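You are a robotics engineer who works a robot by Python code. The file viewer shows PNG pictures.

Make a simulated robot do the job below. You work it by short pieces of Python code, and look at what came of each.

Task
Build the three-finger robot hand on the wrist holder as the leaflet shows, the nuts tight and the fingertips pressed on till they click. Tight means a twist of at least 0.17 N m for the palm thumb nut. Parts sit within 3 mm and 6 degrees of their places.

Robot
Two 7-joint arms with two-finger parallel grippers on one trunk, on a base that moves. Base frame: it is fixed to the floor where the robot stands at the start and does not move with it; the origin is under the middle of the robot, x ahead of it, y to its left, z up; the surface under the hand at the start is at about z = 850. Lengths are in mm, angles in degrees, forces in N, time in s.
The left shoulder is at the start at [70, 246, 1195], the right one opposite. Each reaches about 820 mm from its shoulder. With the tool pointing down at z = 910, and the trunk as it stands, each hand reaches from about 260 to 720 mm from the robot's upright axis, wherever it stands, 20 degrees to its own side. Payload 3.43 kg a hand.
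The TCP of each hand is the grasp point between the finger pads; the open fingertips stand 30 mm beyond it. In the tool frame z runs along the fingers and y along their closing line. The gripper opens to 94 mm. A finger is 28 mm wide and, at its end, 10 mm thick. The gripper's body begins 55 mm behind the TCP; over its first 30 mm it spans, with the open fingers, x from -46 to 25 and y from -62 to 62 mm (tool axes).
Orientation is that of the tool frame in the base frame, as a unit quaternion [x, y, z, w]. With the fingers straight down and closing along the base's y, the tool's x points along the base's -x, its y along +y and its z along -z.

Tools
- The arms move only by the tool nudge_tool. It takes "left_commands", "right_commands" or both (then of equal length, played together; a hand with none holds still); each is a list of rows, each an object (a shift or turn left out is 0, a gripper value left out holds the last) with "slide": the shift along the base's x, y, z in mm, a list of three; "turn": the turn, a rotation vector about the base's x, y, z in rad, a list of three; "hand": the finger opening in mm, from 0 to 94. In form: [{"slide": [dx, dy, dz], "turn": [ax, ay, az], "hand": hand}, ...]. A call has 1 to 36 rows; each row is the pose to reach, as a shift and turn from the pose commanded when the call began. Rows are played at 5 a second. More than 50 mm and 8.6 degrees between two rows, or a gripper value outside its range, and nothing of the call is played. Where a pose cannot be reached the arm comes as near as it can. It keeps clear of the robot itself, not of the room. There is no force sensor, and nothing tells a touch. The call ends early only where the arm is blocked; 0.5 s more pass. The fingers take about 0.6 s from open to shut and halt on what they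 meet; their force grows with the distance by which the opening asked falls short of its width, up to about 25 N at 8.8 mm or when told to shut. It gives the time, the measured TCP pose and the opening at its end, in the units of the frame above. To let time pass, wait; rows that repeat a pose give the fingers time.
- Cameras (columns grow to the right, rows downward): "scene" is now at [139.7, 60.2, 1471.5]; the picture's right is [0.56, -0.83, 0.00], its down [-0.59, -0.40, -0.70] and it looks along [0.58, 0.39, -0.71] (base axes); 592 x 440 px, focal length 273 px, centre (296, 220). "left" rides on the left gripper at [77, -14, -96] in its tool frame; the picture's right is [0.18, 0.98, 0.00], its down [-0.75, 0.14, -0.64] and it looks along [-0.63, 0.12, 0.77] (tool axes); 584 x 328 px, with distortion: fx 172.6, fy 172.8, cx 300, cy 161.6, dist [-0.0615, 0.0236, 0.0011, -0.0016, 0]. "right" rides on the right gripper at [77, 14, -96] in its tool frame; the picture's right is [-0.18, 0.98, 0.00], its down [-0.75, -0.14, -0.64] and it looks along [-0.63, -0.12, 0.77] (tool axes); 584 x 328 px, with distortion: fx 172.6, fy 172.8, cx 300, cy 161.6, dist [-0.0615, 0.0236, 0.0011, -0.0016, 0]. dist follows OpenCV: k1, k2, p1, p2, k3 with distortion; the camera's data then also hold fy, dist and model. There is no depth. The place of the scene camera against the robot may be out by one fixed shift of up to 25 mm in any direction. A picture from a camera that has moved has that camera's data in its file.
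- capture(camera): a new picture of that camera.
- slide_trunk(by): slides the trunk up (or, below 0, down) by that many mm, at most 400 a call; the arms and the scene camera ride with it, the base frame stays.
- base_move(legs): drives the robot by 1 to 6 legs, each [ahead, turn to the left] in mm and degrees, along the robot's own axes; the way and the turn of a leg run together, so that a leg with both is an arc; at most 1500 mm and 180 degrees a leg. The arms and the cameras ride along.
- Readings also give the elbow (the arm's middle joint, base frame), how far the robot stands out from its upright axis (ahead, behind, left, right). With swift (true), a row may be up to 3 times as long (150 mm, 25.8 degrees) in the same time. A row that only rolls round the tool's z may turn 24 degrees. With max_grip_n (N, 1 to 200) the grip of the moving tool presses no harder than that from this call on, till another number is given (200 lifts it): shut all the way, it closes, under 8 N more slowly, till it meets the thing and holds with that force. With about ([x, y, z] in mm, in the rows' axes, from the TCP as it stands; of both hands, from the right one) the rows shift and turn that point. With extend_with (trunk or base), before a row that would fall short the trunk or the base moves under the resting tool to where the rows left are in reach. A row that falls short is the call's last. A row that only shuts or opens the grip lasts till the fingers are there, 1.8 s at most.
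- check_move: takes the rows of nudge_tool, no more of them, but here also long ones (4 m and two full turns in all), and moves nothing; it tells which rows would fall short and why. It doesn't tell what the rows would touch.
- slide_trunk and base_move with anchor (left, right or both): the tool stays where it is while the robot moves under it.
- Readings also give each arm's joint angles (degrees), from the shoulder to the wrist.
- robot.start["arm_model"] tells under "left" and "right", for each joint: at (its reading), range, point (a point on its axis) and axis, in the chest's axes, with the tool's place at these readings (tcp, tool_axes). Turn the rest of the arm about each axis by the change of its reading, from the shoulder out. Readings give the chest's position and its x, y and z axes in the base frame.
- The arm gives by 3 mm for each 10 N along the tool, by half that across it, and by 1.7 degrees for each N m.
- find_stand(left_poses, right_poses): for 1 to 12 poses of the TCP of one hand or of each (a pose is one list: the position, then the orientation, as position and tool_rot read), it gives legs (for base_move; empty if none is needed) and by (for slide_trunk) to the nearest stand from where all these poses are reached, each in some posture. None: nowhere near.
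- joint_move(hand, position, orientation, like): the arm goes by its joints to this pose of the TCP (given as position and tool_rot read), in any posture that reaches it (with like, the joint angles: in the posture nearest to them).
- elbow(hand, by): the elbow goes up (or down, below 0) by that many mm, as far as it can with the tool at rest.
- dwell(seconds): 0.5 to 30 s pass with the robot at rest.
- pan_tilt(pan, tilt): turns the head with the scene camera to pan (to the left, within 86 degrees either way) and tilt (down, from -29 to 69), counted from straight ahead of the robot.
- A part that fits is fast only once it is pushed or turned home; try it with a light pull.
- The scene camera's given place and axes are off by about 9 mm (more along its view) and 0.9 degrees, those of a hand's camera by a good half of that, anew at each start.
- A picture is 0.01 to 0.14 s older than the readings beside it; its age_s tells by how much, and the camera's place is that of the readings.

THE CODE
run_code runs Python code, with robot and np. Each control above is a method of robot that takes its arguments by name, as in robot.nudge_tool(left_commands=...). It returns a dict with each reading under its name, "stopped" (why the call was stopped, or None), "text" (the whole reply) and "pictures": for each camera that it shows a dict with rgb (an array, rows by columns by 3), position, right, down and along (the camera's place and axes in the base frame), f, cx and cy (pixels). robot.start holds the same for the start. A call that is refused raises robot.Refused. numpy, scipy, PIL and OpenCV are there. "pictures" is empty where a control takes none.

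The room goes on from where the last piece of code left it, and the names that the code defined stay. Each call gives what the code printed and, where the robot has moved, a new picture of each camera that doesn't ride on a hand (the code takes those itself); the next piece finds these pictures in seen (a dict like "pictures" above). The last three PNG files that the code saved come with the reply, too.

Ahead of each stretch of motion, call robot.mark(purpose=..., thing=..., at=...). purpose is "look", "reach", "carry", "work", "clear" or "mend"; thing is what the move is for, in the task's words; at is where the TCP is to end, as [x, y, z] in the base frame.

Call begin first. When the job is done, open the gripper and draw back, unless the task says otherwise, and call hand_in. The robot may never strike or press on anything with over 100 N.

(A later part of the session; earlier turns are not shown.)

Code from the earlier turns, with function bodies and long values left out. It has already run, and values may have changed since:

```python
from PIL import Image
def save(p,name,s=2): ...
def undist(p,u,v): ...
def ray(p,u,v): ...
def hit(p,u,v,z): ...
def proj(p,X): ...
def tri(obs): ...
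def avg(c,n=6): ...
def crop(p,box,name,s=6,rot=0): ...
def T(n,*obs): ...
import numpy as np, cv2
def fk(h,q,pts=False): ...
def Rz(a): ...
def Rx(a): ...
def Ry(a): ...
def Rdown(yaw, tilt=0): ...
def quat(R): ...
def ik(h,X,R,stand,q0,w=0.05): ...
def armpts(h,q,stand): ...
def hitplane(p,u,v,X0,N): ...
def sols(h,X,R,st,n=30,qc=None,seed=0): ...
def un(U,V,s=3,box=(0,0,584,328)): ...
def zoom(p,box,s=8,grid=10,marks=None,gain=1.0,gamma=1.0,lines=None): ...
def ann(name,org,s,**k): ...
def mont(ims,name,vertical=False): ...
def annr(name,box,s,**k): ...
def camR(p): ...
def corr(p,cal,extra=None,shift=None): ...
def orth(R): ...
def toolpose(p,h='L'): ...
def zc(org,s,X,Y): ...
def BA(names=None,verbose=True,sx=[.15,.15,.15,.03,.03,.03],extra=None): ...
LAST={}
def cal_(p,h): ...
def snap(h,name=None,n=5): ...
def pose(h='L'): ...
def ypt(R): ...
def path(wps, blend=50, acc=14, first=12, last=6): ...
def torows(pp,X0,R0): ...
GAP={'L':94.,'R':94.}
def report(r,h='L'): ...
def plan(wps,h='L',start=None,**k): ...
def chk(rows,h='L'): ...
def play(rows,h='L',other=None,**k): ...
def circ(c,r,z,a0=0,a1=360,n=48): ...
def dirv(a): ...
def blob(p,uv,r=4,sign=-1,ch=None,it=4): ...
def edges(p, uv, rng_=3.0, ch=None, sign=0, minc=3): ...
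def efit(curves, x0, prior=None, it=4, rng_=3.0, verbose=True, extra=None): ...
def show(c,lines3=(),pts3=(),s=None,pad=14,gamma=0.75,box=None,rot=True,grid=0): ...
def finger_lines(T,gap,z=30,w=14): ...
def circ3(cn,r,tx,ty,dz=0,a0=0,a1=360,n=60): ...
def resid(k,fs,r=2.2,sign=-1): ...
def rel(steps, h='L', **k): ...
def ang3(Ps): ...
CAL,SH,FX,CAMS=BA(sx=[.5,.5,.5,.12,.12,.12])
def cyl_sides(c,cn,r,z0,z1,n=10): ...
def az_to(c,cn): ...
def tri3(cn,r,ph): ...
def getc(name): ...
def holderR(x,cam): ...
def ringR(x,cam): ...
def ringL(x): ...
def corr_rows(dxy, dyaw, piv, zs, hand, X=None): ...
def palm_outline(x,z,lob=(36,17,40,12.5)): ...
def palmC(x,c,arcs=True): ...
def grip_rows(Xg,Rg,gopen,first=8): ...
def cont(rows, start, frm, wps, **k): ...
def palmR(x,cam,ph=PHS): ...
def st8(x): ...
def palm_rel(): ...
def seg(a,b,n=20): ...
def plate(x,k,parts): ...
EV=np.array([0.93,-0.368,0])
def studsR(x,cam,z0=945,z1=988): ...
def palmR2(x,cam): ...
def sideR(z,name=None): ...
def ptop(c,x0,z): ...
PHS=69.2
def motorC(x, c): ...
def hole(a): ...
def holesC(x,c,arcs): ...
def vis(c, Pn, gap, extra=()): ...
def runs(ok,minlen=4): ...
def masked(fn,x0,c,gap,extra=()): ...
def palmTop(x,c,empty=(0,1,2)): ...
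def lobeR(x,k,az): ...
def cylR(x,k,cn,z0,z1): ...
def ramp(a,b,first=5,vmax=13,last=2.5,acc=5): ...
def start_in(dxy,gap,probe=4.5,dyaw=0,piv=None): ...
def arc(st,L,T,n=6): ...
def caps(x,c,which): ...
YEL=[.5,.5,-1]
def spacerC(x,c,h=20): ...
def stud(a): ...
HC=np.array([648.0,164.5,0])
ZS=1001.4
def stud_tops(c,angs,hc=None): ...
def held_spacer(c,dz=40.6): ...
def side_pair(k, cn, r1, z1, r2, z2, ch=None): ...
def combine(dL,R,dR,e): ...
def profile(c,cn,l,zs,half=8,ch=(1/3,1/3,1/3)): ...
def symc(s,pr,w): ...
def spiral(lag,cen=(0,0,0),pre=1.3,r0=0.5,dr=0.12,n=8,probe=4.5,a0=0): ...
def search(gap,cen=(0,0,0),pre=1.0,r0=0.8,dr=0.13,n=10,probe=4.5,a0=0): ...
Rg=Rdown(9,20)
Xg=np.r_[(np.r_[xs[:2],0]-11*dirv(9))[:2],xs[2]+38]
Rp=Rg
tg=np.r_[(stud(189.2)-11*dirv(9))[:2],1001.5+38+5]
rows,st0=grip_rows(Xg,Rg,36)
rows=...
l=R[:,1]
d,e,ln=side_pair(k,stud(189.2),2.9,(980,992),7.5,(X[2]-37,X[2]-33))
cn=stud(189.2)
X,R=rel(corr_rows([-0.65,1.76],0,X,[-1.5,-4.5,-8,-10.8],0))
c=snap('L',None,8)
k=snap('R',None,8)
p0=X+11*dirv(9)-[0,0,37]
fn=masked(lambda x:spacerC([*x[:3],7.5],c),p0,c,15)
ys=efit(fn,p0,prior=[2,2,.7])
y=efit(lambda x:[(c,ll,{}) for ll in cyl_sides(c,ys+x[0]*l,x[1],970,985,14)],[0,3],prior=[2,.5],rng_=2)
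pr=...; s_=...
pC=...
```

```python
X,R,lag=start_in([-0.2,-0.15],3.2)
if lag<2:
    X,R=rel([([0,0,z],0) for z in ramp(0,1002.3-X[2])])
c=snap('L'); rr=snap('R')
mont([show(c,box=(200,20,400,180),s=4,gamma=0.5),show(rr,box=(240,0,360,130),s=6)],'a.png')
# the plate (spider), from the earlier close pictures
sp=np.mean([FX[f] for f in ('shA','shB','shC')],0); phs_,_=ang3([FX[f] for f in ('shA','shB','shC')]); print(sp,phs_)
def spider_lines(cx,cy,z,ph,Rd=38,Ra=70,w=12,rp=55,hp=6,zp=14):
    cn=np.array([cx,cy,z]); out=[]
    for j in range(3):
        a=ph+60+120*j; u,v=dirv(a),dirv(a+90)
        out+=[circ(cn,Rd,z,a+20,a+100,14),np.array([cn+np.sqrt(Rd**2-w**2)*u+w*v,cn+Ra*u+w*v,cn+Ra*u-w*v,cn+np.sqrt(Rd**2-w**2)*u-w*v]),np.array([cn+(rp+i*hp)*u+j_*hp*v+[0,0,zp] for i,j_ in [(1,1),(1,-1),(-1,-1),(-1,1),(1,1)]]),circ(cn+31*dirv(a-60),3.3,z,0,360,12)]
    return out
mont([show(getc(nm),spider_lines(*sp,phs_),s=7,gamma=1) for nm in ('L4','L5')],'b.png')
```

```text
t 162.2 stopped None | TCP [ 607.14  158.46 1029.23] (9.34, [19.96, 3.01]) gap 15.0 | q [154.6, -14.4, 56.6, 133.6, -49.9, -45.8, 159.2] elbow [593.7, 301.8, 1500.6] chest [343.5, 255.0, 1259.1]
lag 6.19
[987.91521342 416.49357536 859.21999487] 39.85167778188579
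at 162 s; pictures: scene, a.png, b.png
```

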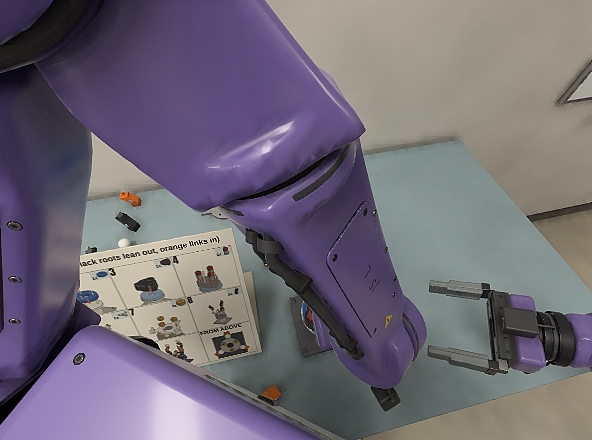

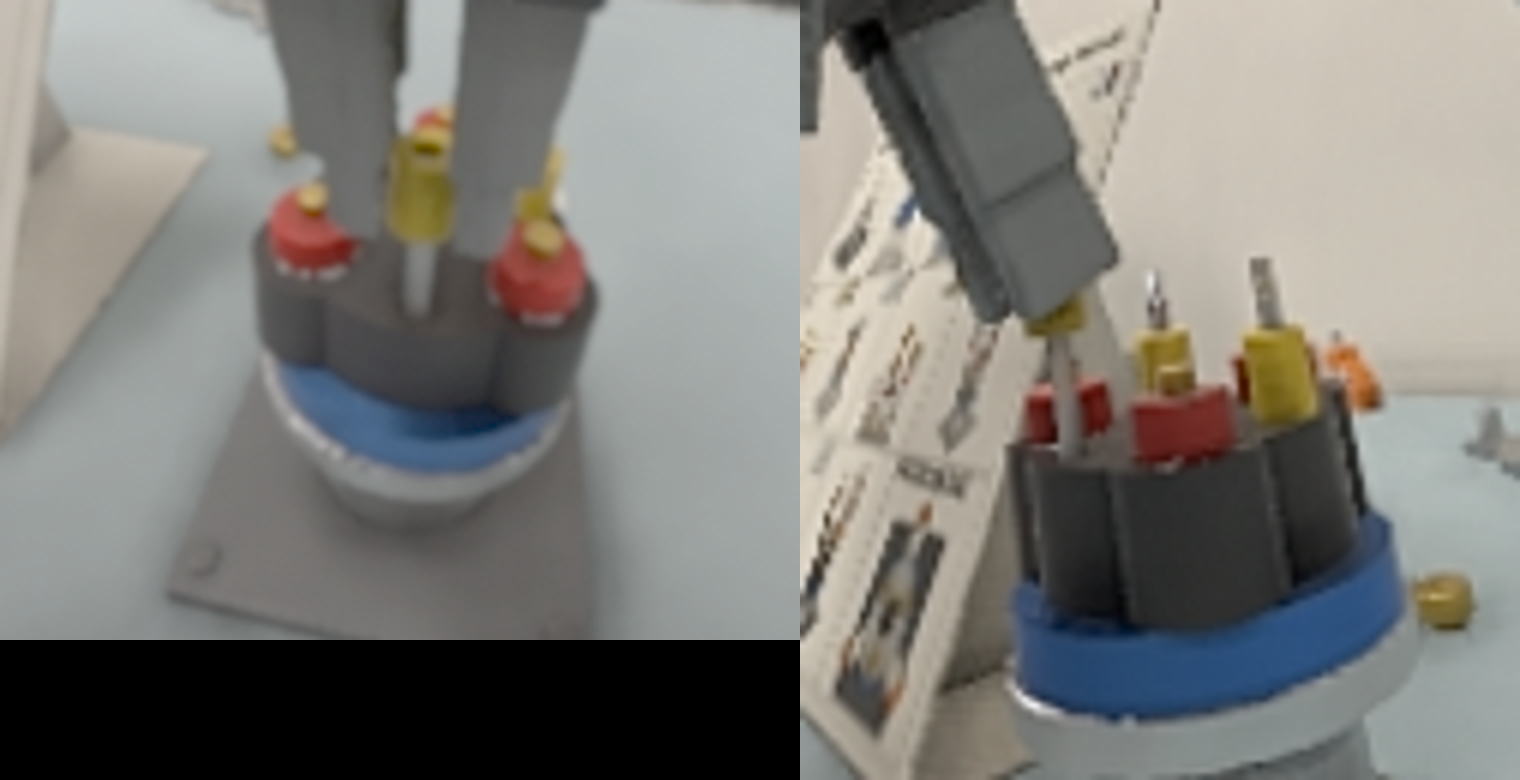

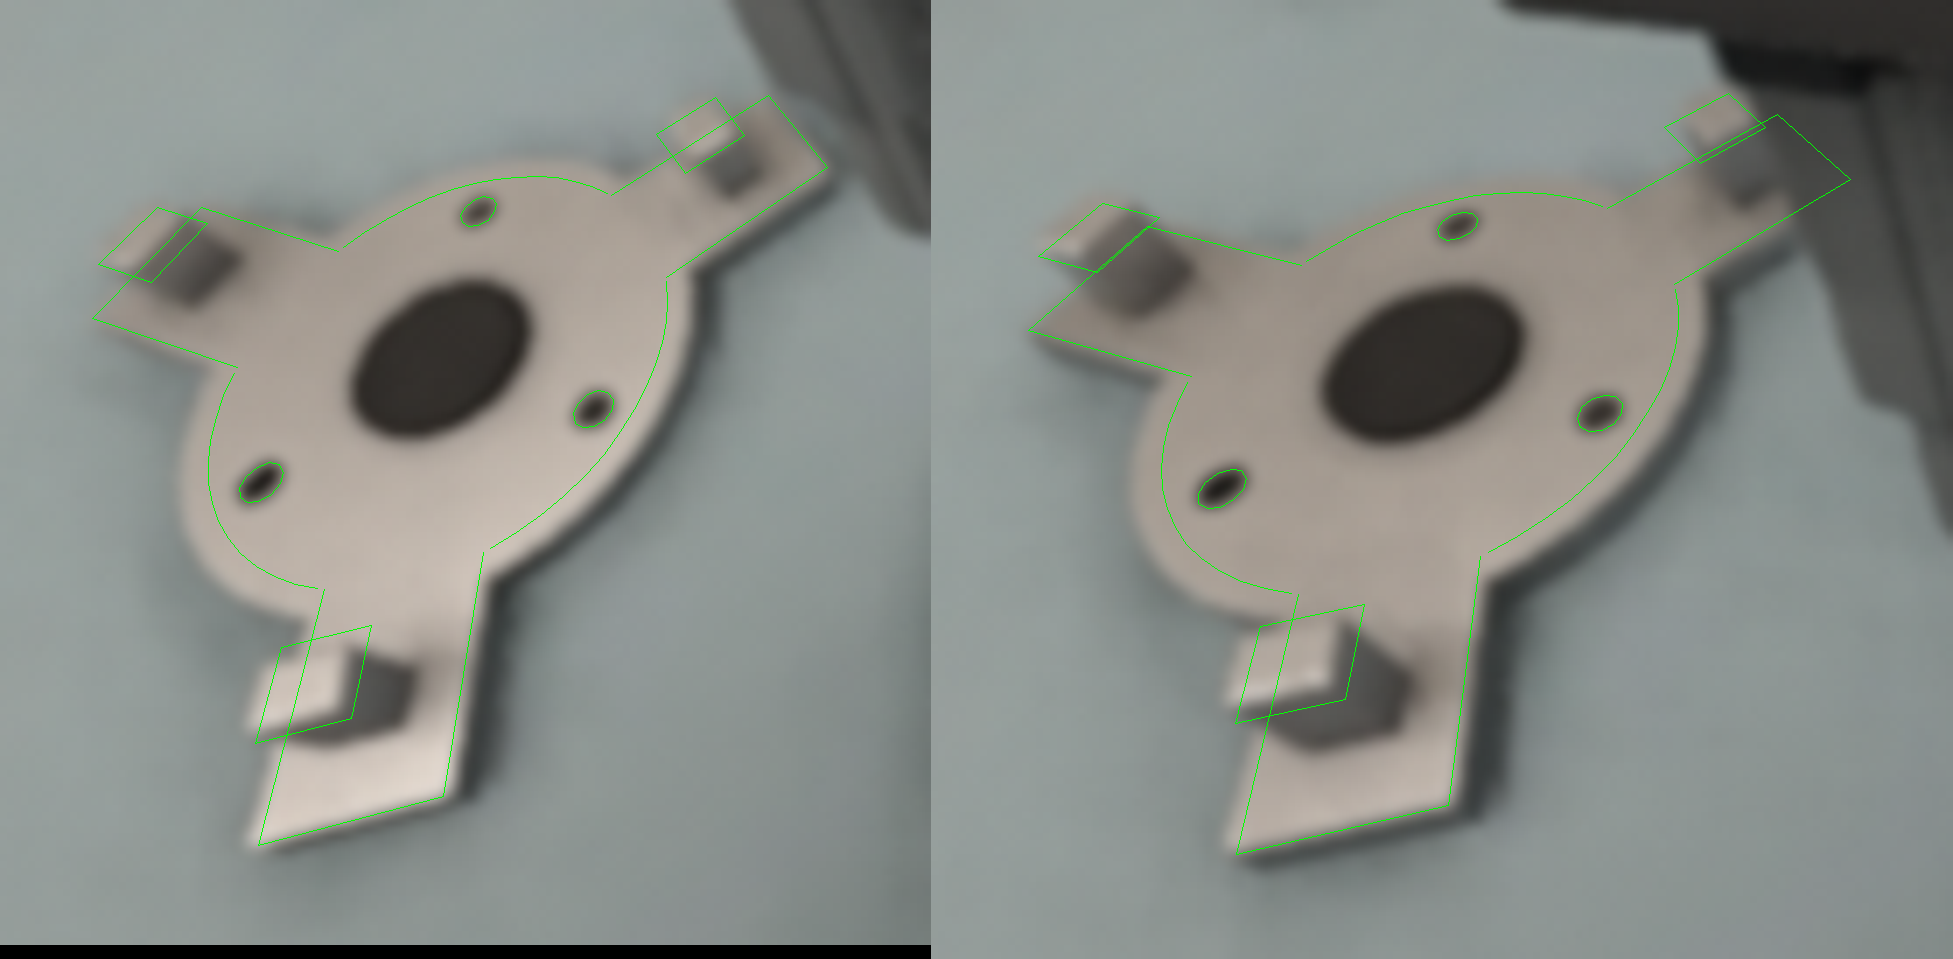

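```python
robot.mark(purpose='mend',thing='spacer',at=[607,158,1002])
def research(lag,cen=(0,0,0),pre=0.9,r0=0.8,dr=0.13,n=10,probe=4.5,a0=0):
    Xa,_=pose(); cen=np.r_[np.array(cen,float)[:2],0]; g=GAP['L']; z=lag-pre
    steps=[([0,0,lag],g),(cen+[0,0,lag+2],g),(cen+[0,0,lag+1.5],g),(cen+[0,0,z],g)]+[(cen+(r0+dr*i)*dirv(a0+72*i)+[0,0,z],g) for i in range(n)]+[(cen+[0,0,z-0.5],g),(cen+[0,0,lag-probe],g)]
    X,R=rel(steps); lag2=probe-(Xa[2]-X[2]); print('lag %.2f'%lag2); return X,R,lag2
X,R,lag=research(5.6)
if lag<2:
    X,R=rel([([0,0,z],0) for z in ramp(0,1002.3-X[2])])
c=snap('L'); rr=snap('R')
mont([show(c,box=(200,20,400,180),s=4,gamma=0.5),show(rr,box=(240,0,360,130),s=6)],'a.png')
```

```text
t 165.7 stopped None | TCP [ 606.06  157.55 1025.78] (9.15, [19.34, 3.06]) gap 15.0 | q [154.6, -15.2, 56.2, 133.5, -50.1, -44.4, 158.7] elbow [593.9, 298.6, 1499.4] chest [344.4, 254.9, 1259.9]
lag 1.05
t 167.1 stopped None | TCP [ 606.88  158.16 1000.02] (9.1, [19.33, 2.98]) gap 15.0 | q [144.4, -14.2, 54.8, 132.5, -61.2, -50.3, 169.7] elbow [629.8, 287.4, 1472.4] chest [344.8, 254.9, 1259.5]
at 167 s; pictures: scene, a.png
```

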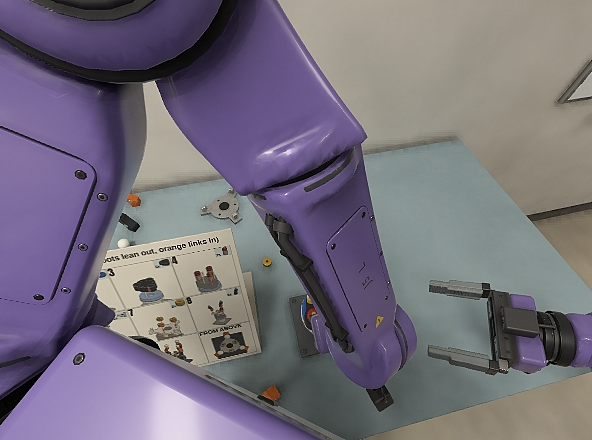

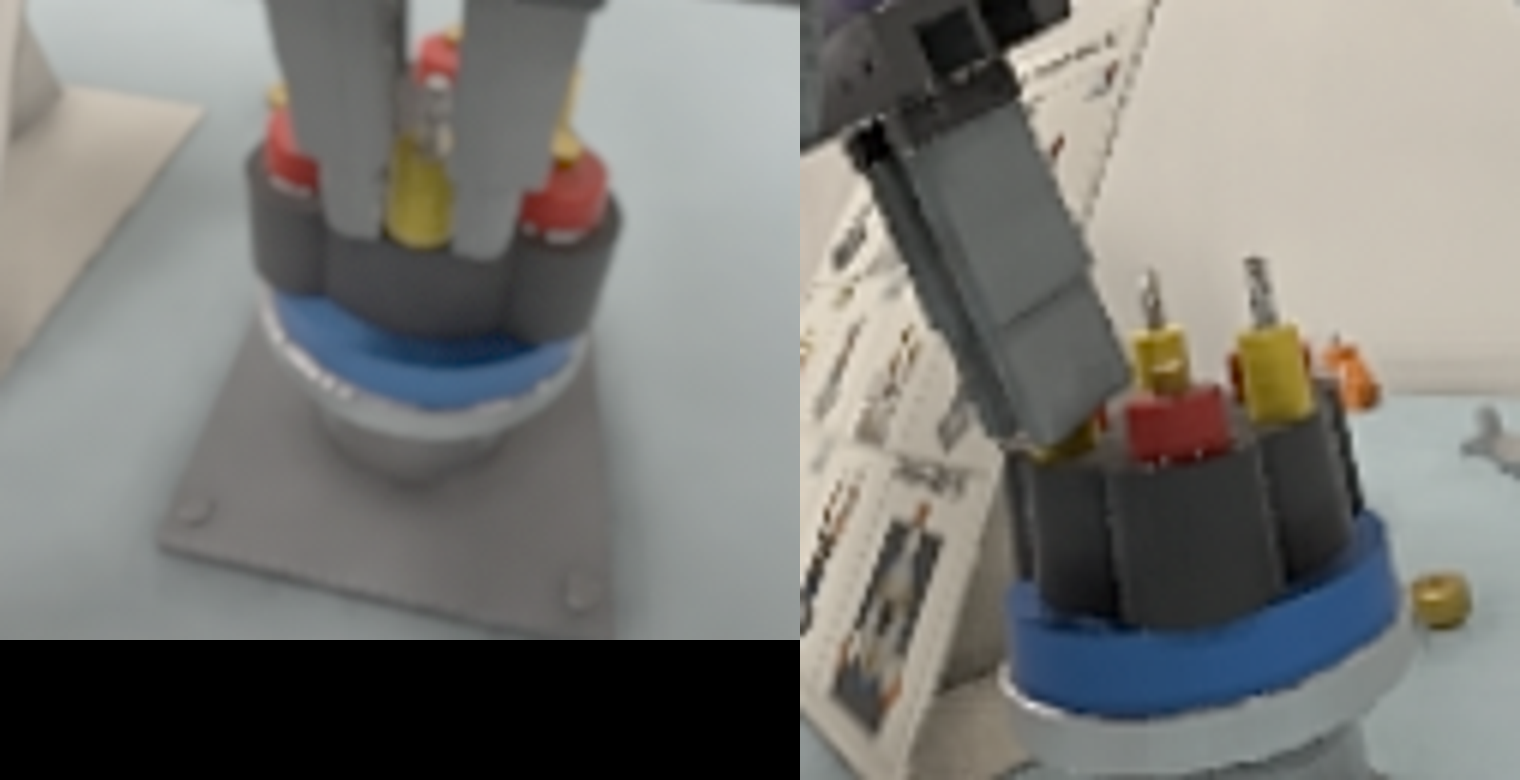

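```python
X0,R0_=pose(); GAP['L']=22
yg=phs_-60; Rg=Rdown(yg); g0=sp+8*dirv(yg)
robot.mark(purpose='clear',thing='spacer',at=[607,158,1060])
rows=[dict(slide=[0,0,1.5],hand=22)]+plan([(X0+[0,0,62],R0_,22,35,14),(np.array([870,205,1060]),Rdown(-10,5),80,45,110),(np.r_[g0[:2]+[-10,-25],1000],Rg,94,45,50),(np.r_[g0[:2],915],Rg,94,30)],first=8,last=3)
chk(rows); robot.mark(purpose='reach',thing='three-armed plate',at=[round(g0[0]),round(g0[1]),882])
X,R=play(rows)
c=snap('L','L24')
def spiderC(x,c,holes=True):
    # cx,cy,ztop,phase,Rdisc,Rpad
    out=[(c,circ(x,x[5],x[2],0,360,30),{})]
    if holes: out+=[(c,circ(np.r_[x[:2],0]+31*dirv(x[3]+120*j),3.1,x[2],0,360,16),{}) for j in range(3)]
    return out
xp=efit(lambda x:spiderC(x,c),[*sp,phs_,42,15],prior=[3,3,1,3,1,1])
show(c,spider_lines(xp[0],xp[1],xp[2],xp[3],42,70.5,12.5,56,5,14)+[l_ for _,l_,_ in spiderC(xp,c)]+finger_lines(c['T'],94,z=29,w=13.5),s=7,gamma=1).save('a.png')
```

```text
19 rows: every row is in reach
t 171.5 stopped None | TCP [996.21 413.44 916.63] (-20.13, [-0.2, 0.01]) gap 91.8 | q [107.8, 57.1, 37.5, 83.3, -55.8, -64.3, 39.4] elbow [771.9, 578.8, 1290.0] chest [345.7, 255.3, 1263.2]
fit [987.88 415.86 858.98  39.71  42.    14.81] med|r| px 0.22 n 84
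at 171 s; pictures: scene, a.png
```

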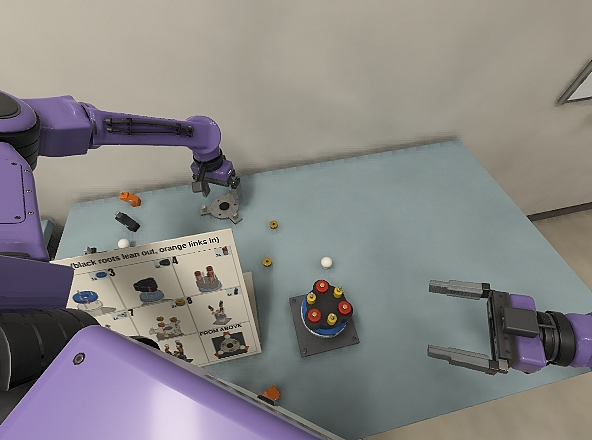

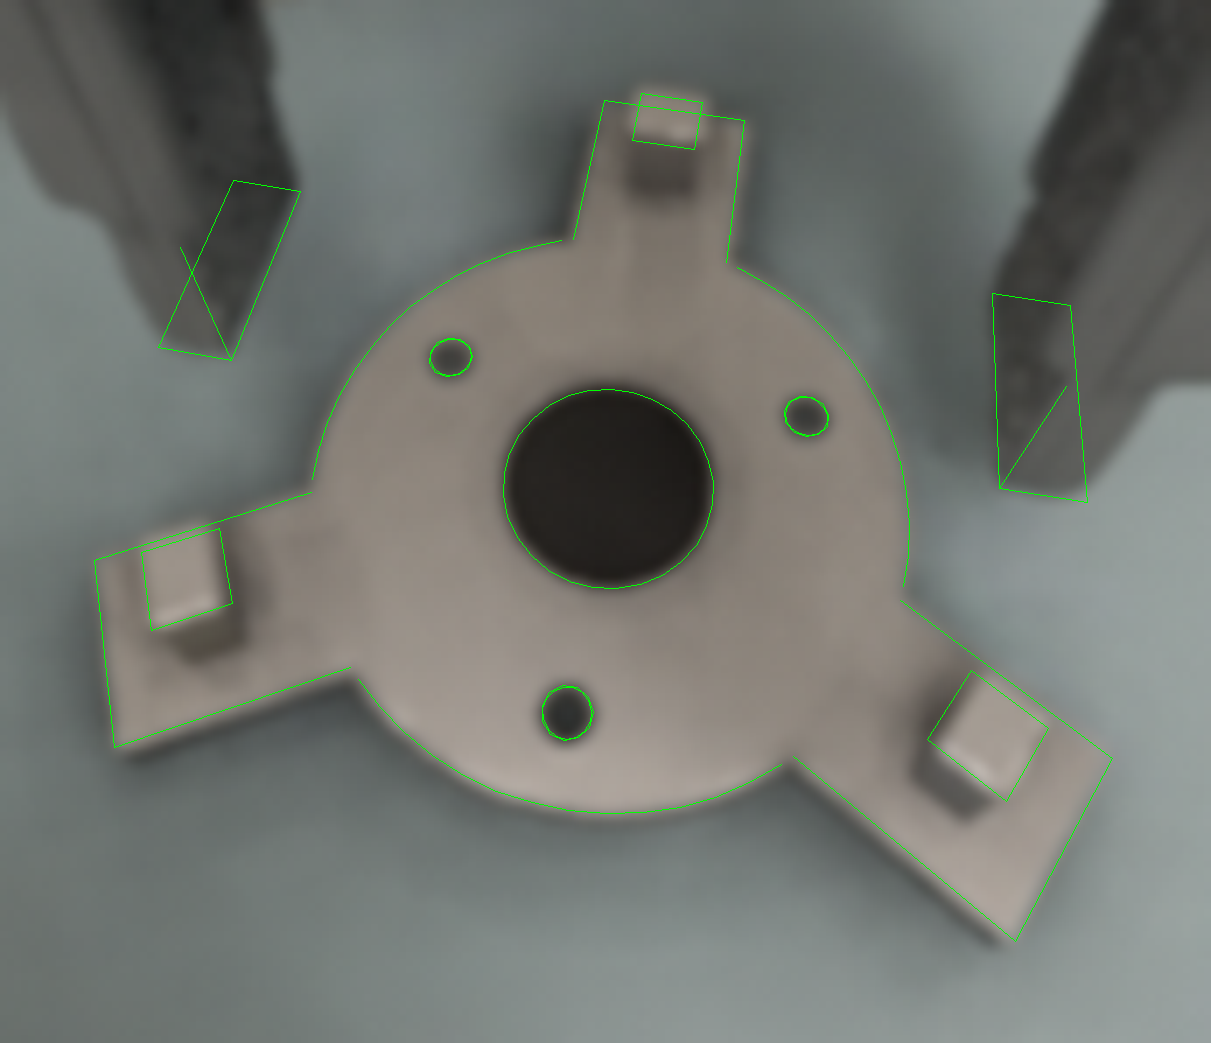

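```python
yg=xp[3]-60; Rg=Rdown(yg); Xg=np.r_[(np.r_[xp[:2],0]+8.5*dirv(yg))[:2],xp[2]+22.8]
rows,st0=grip_rows(Xg,Rg,94)
X,R=play(rows)
c=snap('L'); xq=efit(lambda x:spiderC(x,c),xp,prior=[3,3,1.5,3,.1,.1]); inh=R.T@(xq[:3]-X); print(inh, xq[3]-ypt(R)[0])
yp=ypt(R)[0]+PHS-xq[3]; Rp=Rdown(yp)
tg=np.r_[HC[:2],1005+8]-Rp@inh
robot.mark(purpose='carry',thing='three-armed plate',at=tg.round().tolist())
if LAST['r']['left_finger_gap']>75:
    rows=plan([(X+[-3,-5,80],R,0,25,35),(np.array([900,180,1050]),Rdown(yp-12),0,42,110),(np.r_[tg[:2]+[4,0],1066],Rp,0,30,20),(tg,Rp,0,12)],first=5,last=3)
    X,R=play(rows)
c=snap('L','L25',8); k=snap('R','R25',8)
xq=efit(lambda x:spiderC(x,c),[*(X+R@inh),PHS,42,14.8],prior=[3,3,1.5,3,.1,.1]); print(R.T@(xq[:3]-X), xq[3]-ypt(R)[0])
mont([show(c,[l_ for _,l_,_ in spiderC(xq,c)]+[circ(stud(a),2.8,ZS) for a in (69.2,189.2,309.2)],s=6,gamma=.8,pad=50),show(k,box=(250,25,350,115),s=8)],'a.png')
```

```text
t 173.3 stopped None | TCP [995.96 412.77 880.5 ] (-20.07, [-0.18, 0.28]) gap 83.6 | q [102.2, 53.9, 37.4, 79.7, -56.0, -58.9, 37.1] elbow [780.6, 566.0, 1277.6] chest [345.8, 255.2, 1262.9]
fit [988.58 415.92 858.82  39.6   42.    14.88] med|r| px 0.28 n 84
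[ 7.91000189  0.34131896 21.71540727] 59.67442840446597
t 178.3 stopped None | TCP [ 655.15  167.65 1035.06] (9.31, [0.29, 0.17]) gap 83.6 | q [139.3, 12.4, 45.9, 131.5, -47.8, -49.2, 134.1] elbow [717.0, 397.4, 1464.1] chest [346.2, 253.8, 1261.4]
fit [ 647.01  166.58 1014.37   69.03   42.     14.82] med|r| px 0.32 n 84
[ 8.32153454  0.21688101 20.64007435] 59.72288436126284
at 178 s; pictures: scene, a.png
```

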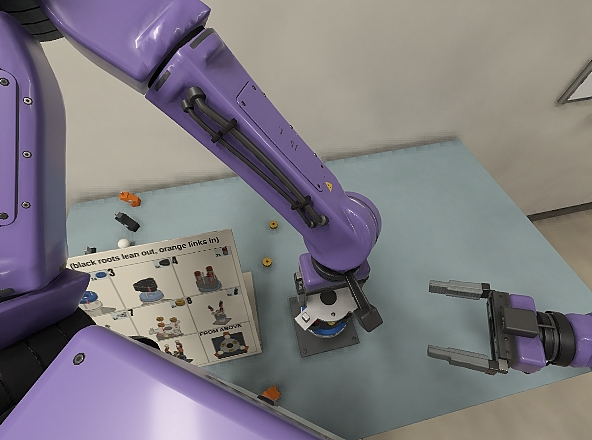

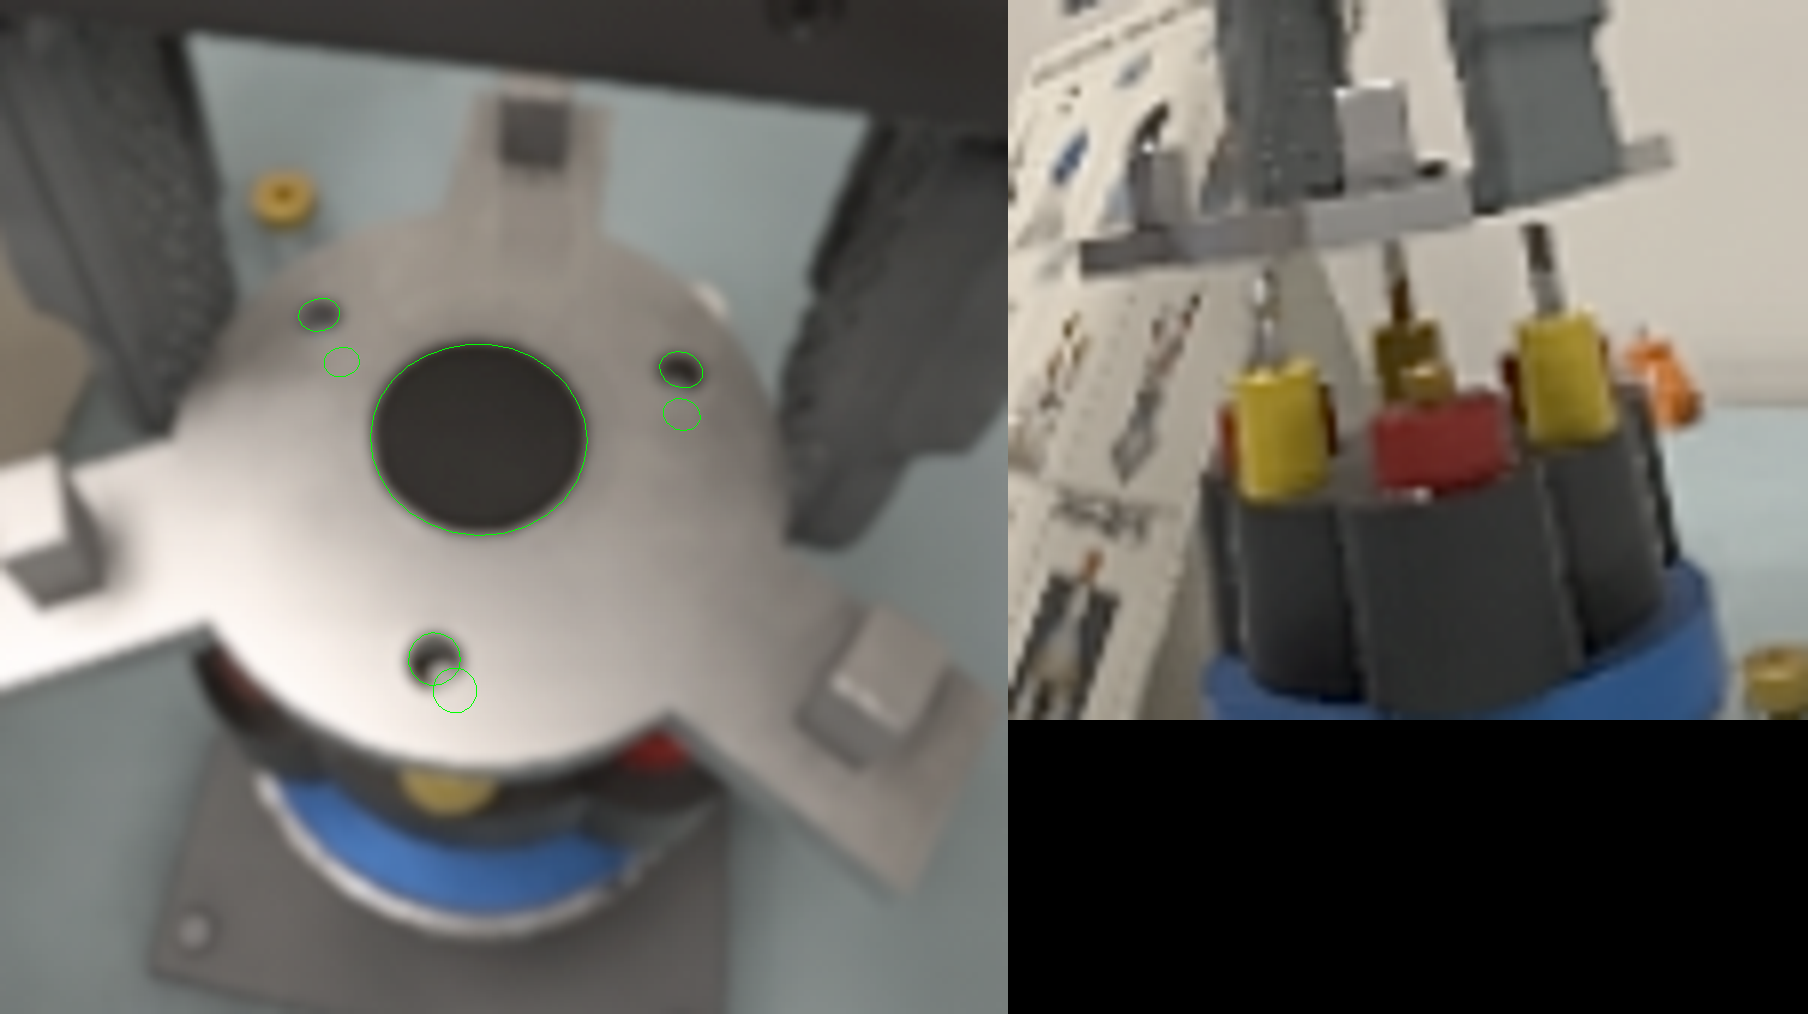

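```python
def spiderF(x,c):
    cn=np.r_[x[:2],x[2]]; out=[(c,circ(np.r_[x[:2],0]+31*dirv(x[3]+120*j),3.1,x[2],0,360,16),{}) for j in range(3)]
    out.append((c,circ(x,14.85,x[2]+x[4],0,360,30),{}))
    for a in (x[3]-60+25,x[3]-60-65): out.append((c,circ(x,42,x[2],a,a+40,10),{}))
    return out
def spider_meas(c):
    X,R=c['T']; y=efit(lambda x:spiderF(x,c),[*(X+R@[8.2,0.3,21.3]),PHS,0.4],prior=[3,3,.5,3,.5],verbose=False)
    print(' plate',y.round(2),'in hand',(R.T@(y[:3]-X)).round(2)); return y
y=spider_meas(c)
hL=efit(lambda x:[(c,circ(x,47.9,x[2],150,225,24),dict(ch=[-1,0,1]))],[647.5,163.5,934.8],prior=[3,3,.5])
sa=efit(lambda x:[(c,circ(x,7.5,x[2],135,240,14),dict(ch=YEL))],[*stud(189.2)[:2],965],prior=[3,3,.3])
print('ring+',hL[:2]+[0.12,1.22]-y[:2],'spacer',sa[:2]-(np.r_[y[:2],0]+31*dirv(y[3]+120))[:2])
st_=efit(lambda x:[(k,l_,{}) for a in (69.2,309.2) for l_ in cyl_sides(k,stud(a)+x[0]*EV,x[1],988,999,10)],[-1.5,2.8],prior=[3,.3],rng_=1.5)
def pegs(x,k):
    out=[]
    for a in (249.2,):
        cn=np.r_[y[:2],0]+x[0]*EV+56*dirv(a)
        for sg in (1,-1): out.append((k,seg(cn+sg*5*dirv(a+90)+5*dirv(a)+[0,0,y[2]+3],cn+sg*5*dirv(a+90)+5*dirv(a)+[0,0,y[2]+12],8),{}))
    cn=np.r_[y[:2],0]+x[0]*EV
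    for a,sg in ((9.2,-1),(129.2,1)): p_=cn+70.5*dirv(a)+sg*12.5*dirv(a+90); out.append((k,seg(p_+[0,0,y[2]-7],p_+[0,0,y[2]-1],6),{}))
    return out
pg=efit(lambda x:pegs(x,k),[-1.5],prior=[3],rng_=2)
print('side shift',(HC[:2]-y[:2])@EV[:2]+st_[0]-pg[0])
mont([show(c,[l_ for _,l_,_ in spiderF(y,c)]+[circ(hL,47.9,hL[2],150,225),circ(sa,7.5,965,135,240)],s=6,gamma=.8),show(k,[l_ for _,l_,_ in pegs(pg,k)],s=10)],'a.png')
```

```text
plate [ 647.1   166.65 1013.5    69.      1.45] in hand [ 8.22  0.27 21.51]
fit [648.76 165.01 934.72] med|r| px 0.14 n 27
fit [617.12 160.59 965.01] med|r| px 0.14 n 17
ring+ [ 1.78743778 -0.41528839] spacer [ 0.64181526 -1.2022704 ]
fit [-0.88  2.5 ] med|r| px 0.09 n 42
fit [-0.72] med|r| px 0.28 n 29
side shift 1.4695729186393136
at 178 s; pictures: a.png
```

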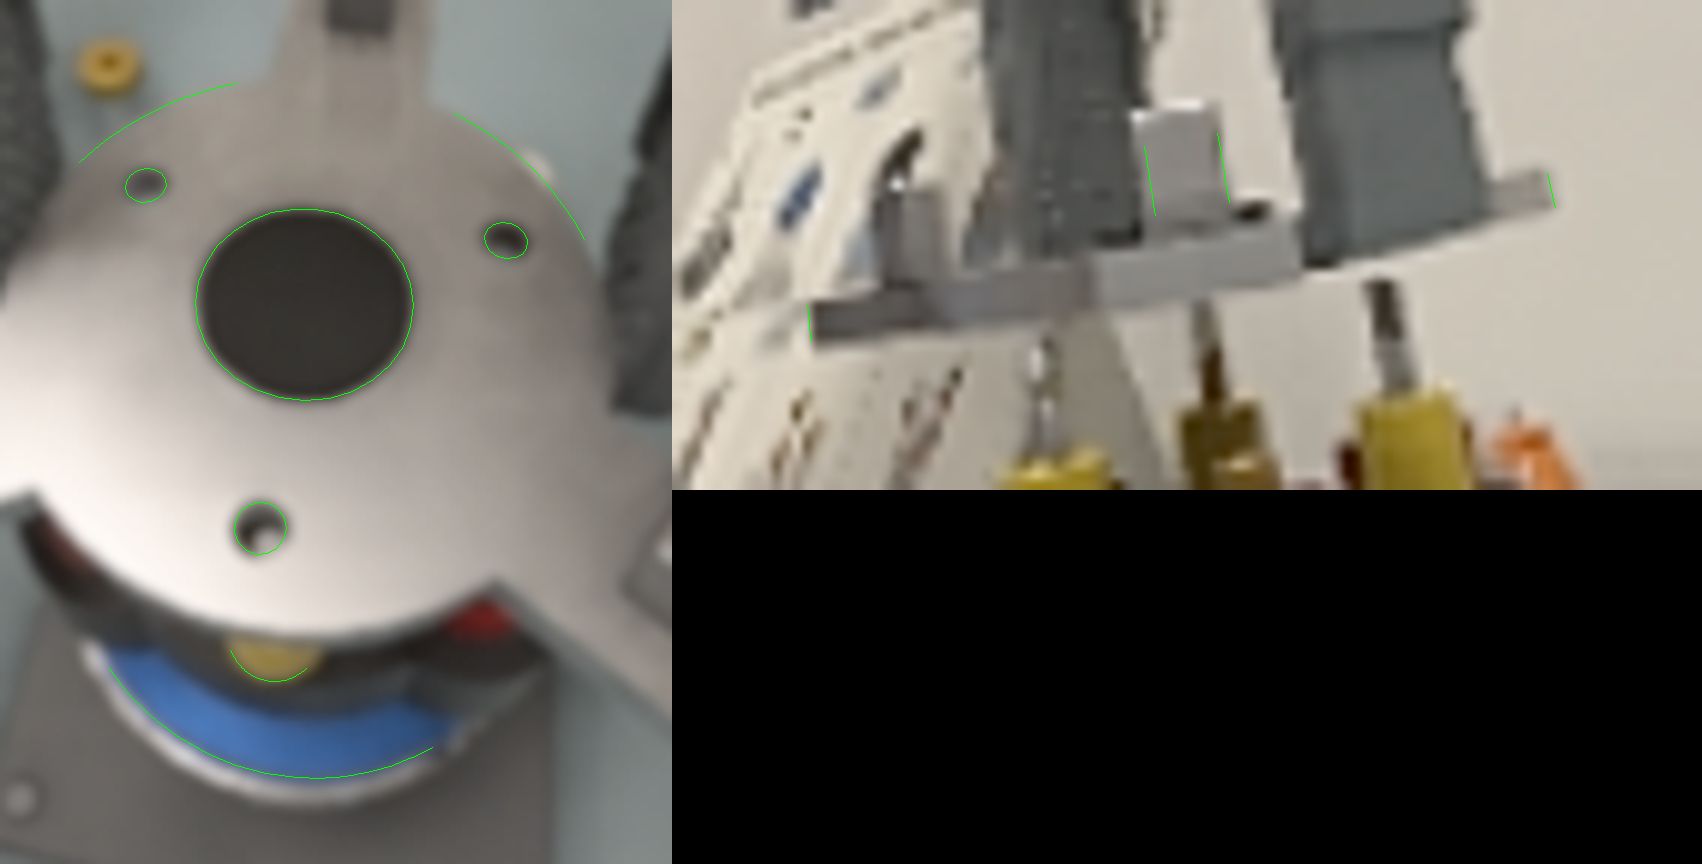

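```python
X,R=rel(corr_rows([1.2,-0.9],0.2,y,[-1.2,-4,-7.5,-10],0))
c=snap('L','L26',10); k=snap('R','R26',10)
y=spider_meas(c)
hL=efit(lambda x:[(c,circ(x,47.9,x[2],150,225,24),dict(ch=[-1,0,1]))],[647.5,163.5,934.8],prior=[3,3,.5])
sa=efit(lambda x:[(c,circ(x,7.5,x[2],135,240,14),dict(ch=YEL))],[*stud(189.2)[:2],965],prior=[3,3,.3])
print('ring+',hL[:2]+[0.12,1.22]-y[:2],'spacer',sa[:2]-(np.r_[y[:2],0]+31*dirv(y[3]+120))[:2])
st_=efit(lambda x:[(k,l_,{}) for a in (69.2,309.2) for l_ in cyl_sides(k,stud(a)+x[0]*EV,x[1],987,993,8)],[-1.5,2.8],prior=[3,.3],rng_=1.5)
pg=efit(lambda x:pegs(x,k),[-1.5],prior=[3],rng_=2)
print('side shift',(HC[:2]-y[:2])@EV[:2]+st_[0]-pg[0])
mont([show(c,[circ(np.r_[y[:2],0]+31*dirv(y[3]+120*j),r_,z_) for r_,z_ in ((3.3,y[2]),)],s=16,gamma=1,pad=6) for j in range(3)]+[show(k,box=(255,50,345,105),s=8)],'a.png')
```

```text
t 179.4 stopped None | TCP [ 655.69  166.3  1025.75] (9.34, [0.27, 0.24]) gap 83.6 | q [138.1, 10.9, 44.9, 130.8, -49.5, -47.4, 134.3] elbow [719.9, 384.8, 1463.6] chest [346.3, 253.8, 1261.4]
 plate [ 647.62  165.3  1003.93   68.63    1.73] in hand [ 8.24  0.25 21.78]
fit [647.55 164.49 934.69] med|r| px 0.13 n 27
fit [615.81 160.16 965.01] med|r| px 0.21 n 17
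ring+ [0.04900359 0.40810914] spacer [-1.16618957 -0.48541742]
fit [-0.9   2.63] med|r| px 0.17 n 30
fit [0.18] med|r| px 0.27 n 28
side shift -0.43486906464419506
at 179 s; pictures: scene, a.png
```

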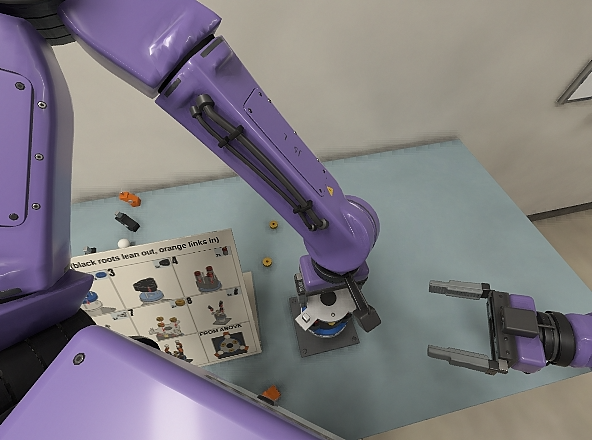

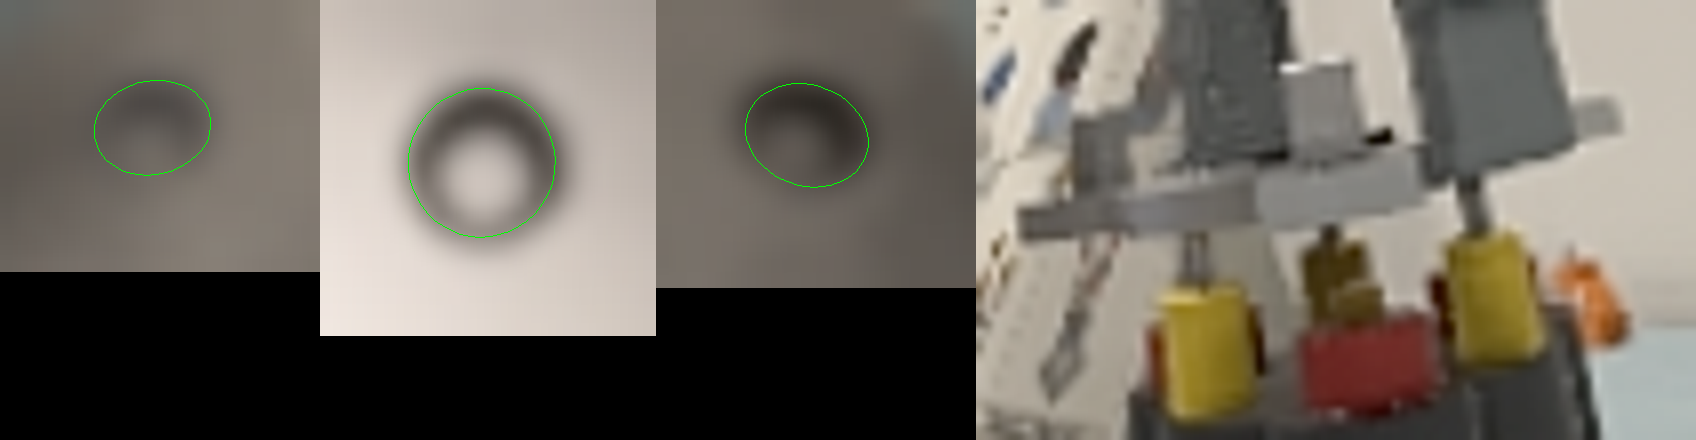

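```python
X,R,lag=search(2.7,[-0.3,0],r0=0.7,dr=0.13,n=8,a0=180)
if lag<2:
    X,R=rel([([0,0,z],0) for z in (-2,-4.6)])
c=snap('L','L27',8); k=snap('R','R27',8)
mont([show(c,box=(190,20,400,200),s=4,gamma=0.8),show(k,box=(250,25,350,115),s=8)],'a.png')
```

```text
t 182.1 stopped None | TCP [ 656.08  166.9  1019.62] (9.21, [0.23, 0.27]) gap 83.6 | q [137.3, 10.3, 44.4, 130.8, -51.2, -46.4, 135.2] elbow [720.0, 383.6, 1456.8] chest [346.2, 253.9, 1260.9]
lag 1.06
t 183.0 stopped None | TCP [ 656.31  166.28 1015.23] (9.22, [0.19, 0.2]) gap 83.6 | q [136.8, 9.8, 44.0, 130.5, -51.7, -45.8, 135.1] elbow [718.7, 380.6, 1454.7] chest [346.1, 254.1, 1260.9]
at 183 s; pictures: scene, a.png
```

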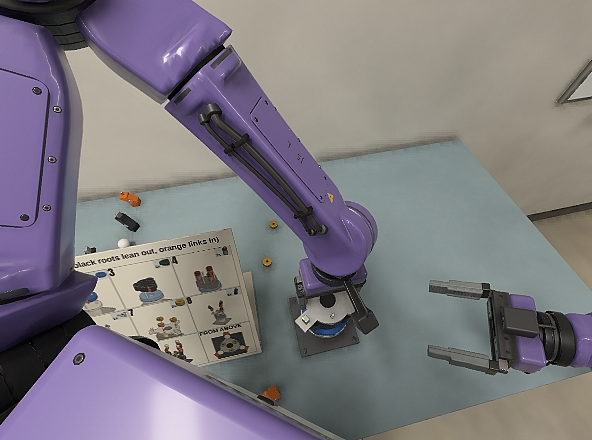

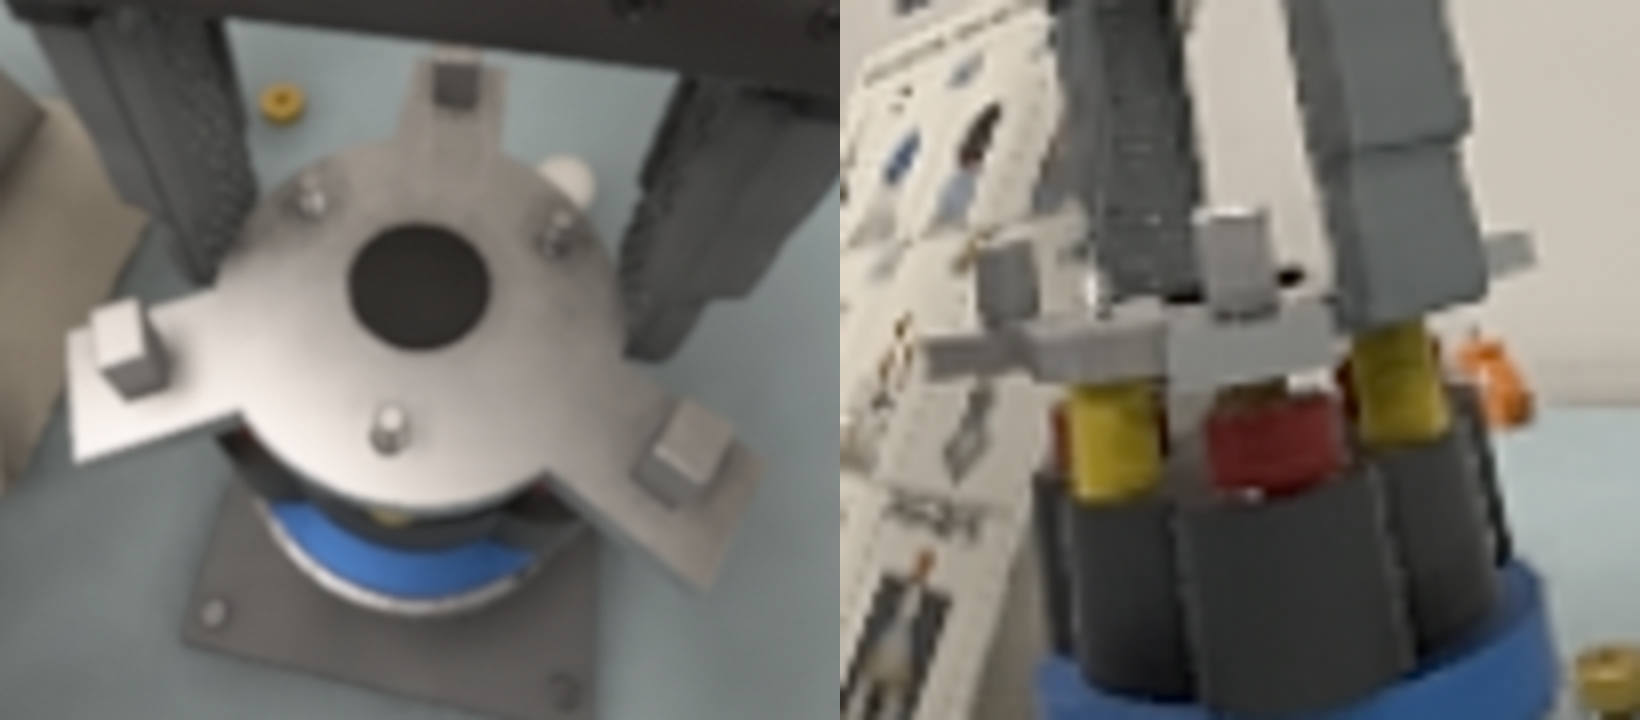

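```python
import inspect
cL=snap('L','L28',3); cR=snap('R','R28',3); cS=snap('S','S9',3)
Image.fromarray(cL['rgb']).resize((1168,656),Image.BICUBIC).save('a.png')
Image.fromarray(cR['rgb']).resize((1168,656),Image.BICUBIC).save('b.png')
Image.fromarray(cS['rgb']).resize((1184,880),Image.BICUBIC).save('c.png')
print(pose())
```

```text
(array([ 656.31278449,  166.27609939, 1015.23316659]), array([[-0.98707944, -0.16019817,  0.00327627],
       [-0.16018706,  0.98708077,  0.00341388],
       [-0.00378084,  0.00284496, -0.99998881]]))
at 183 s; pictures: a.png, b.png, c.png
```

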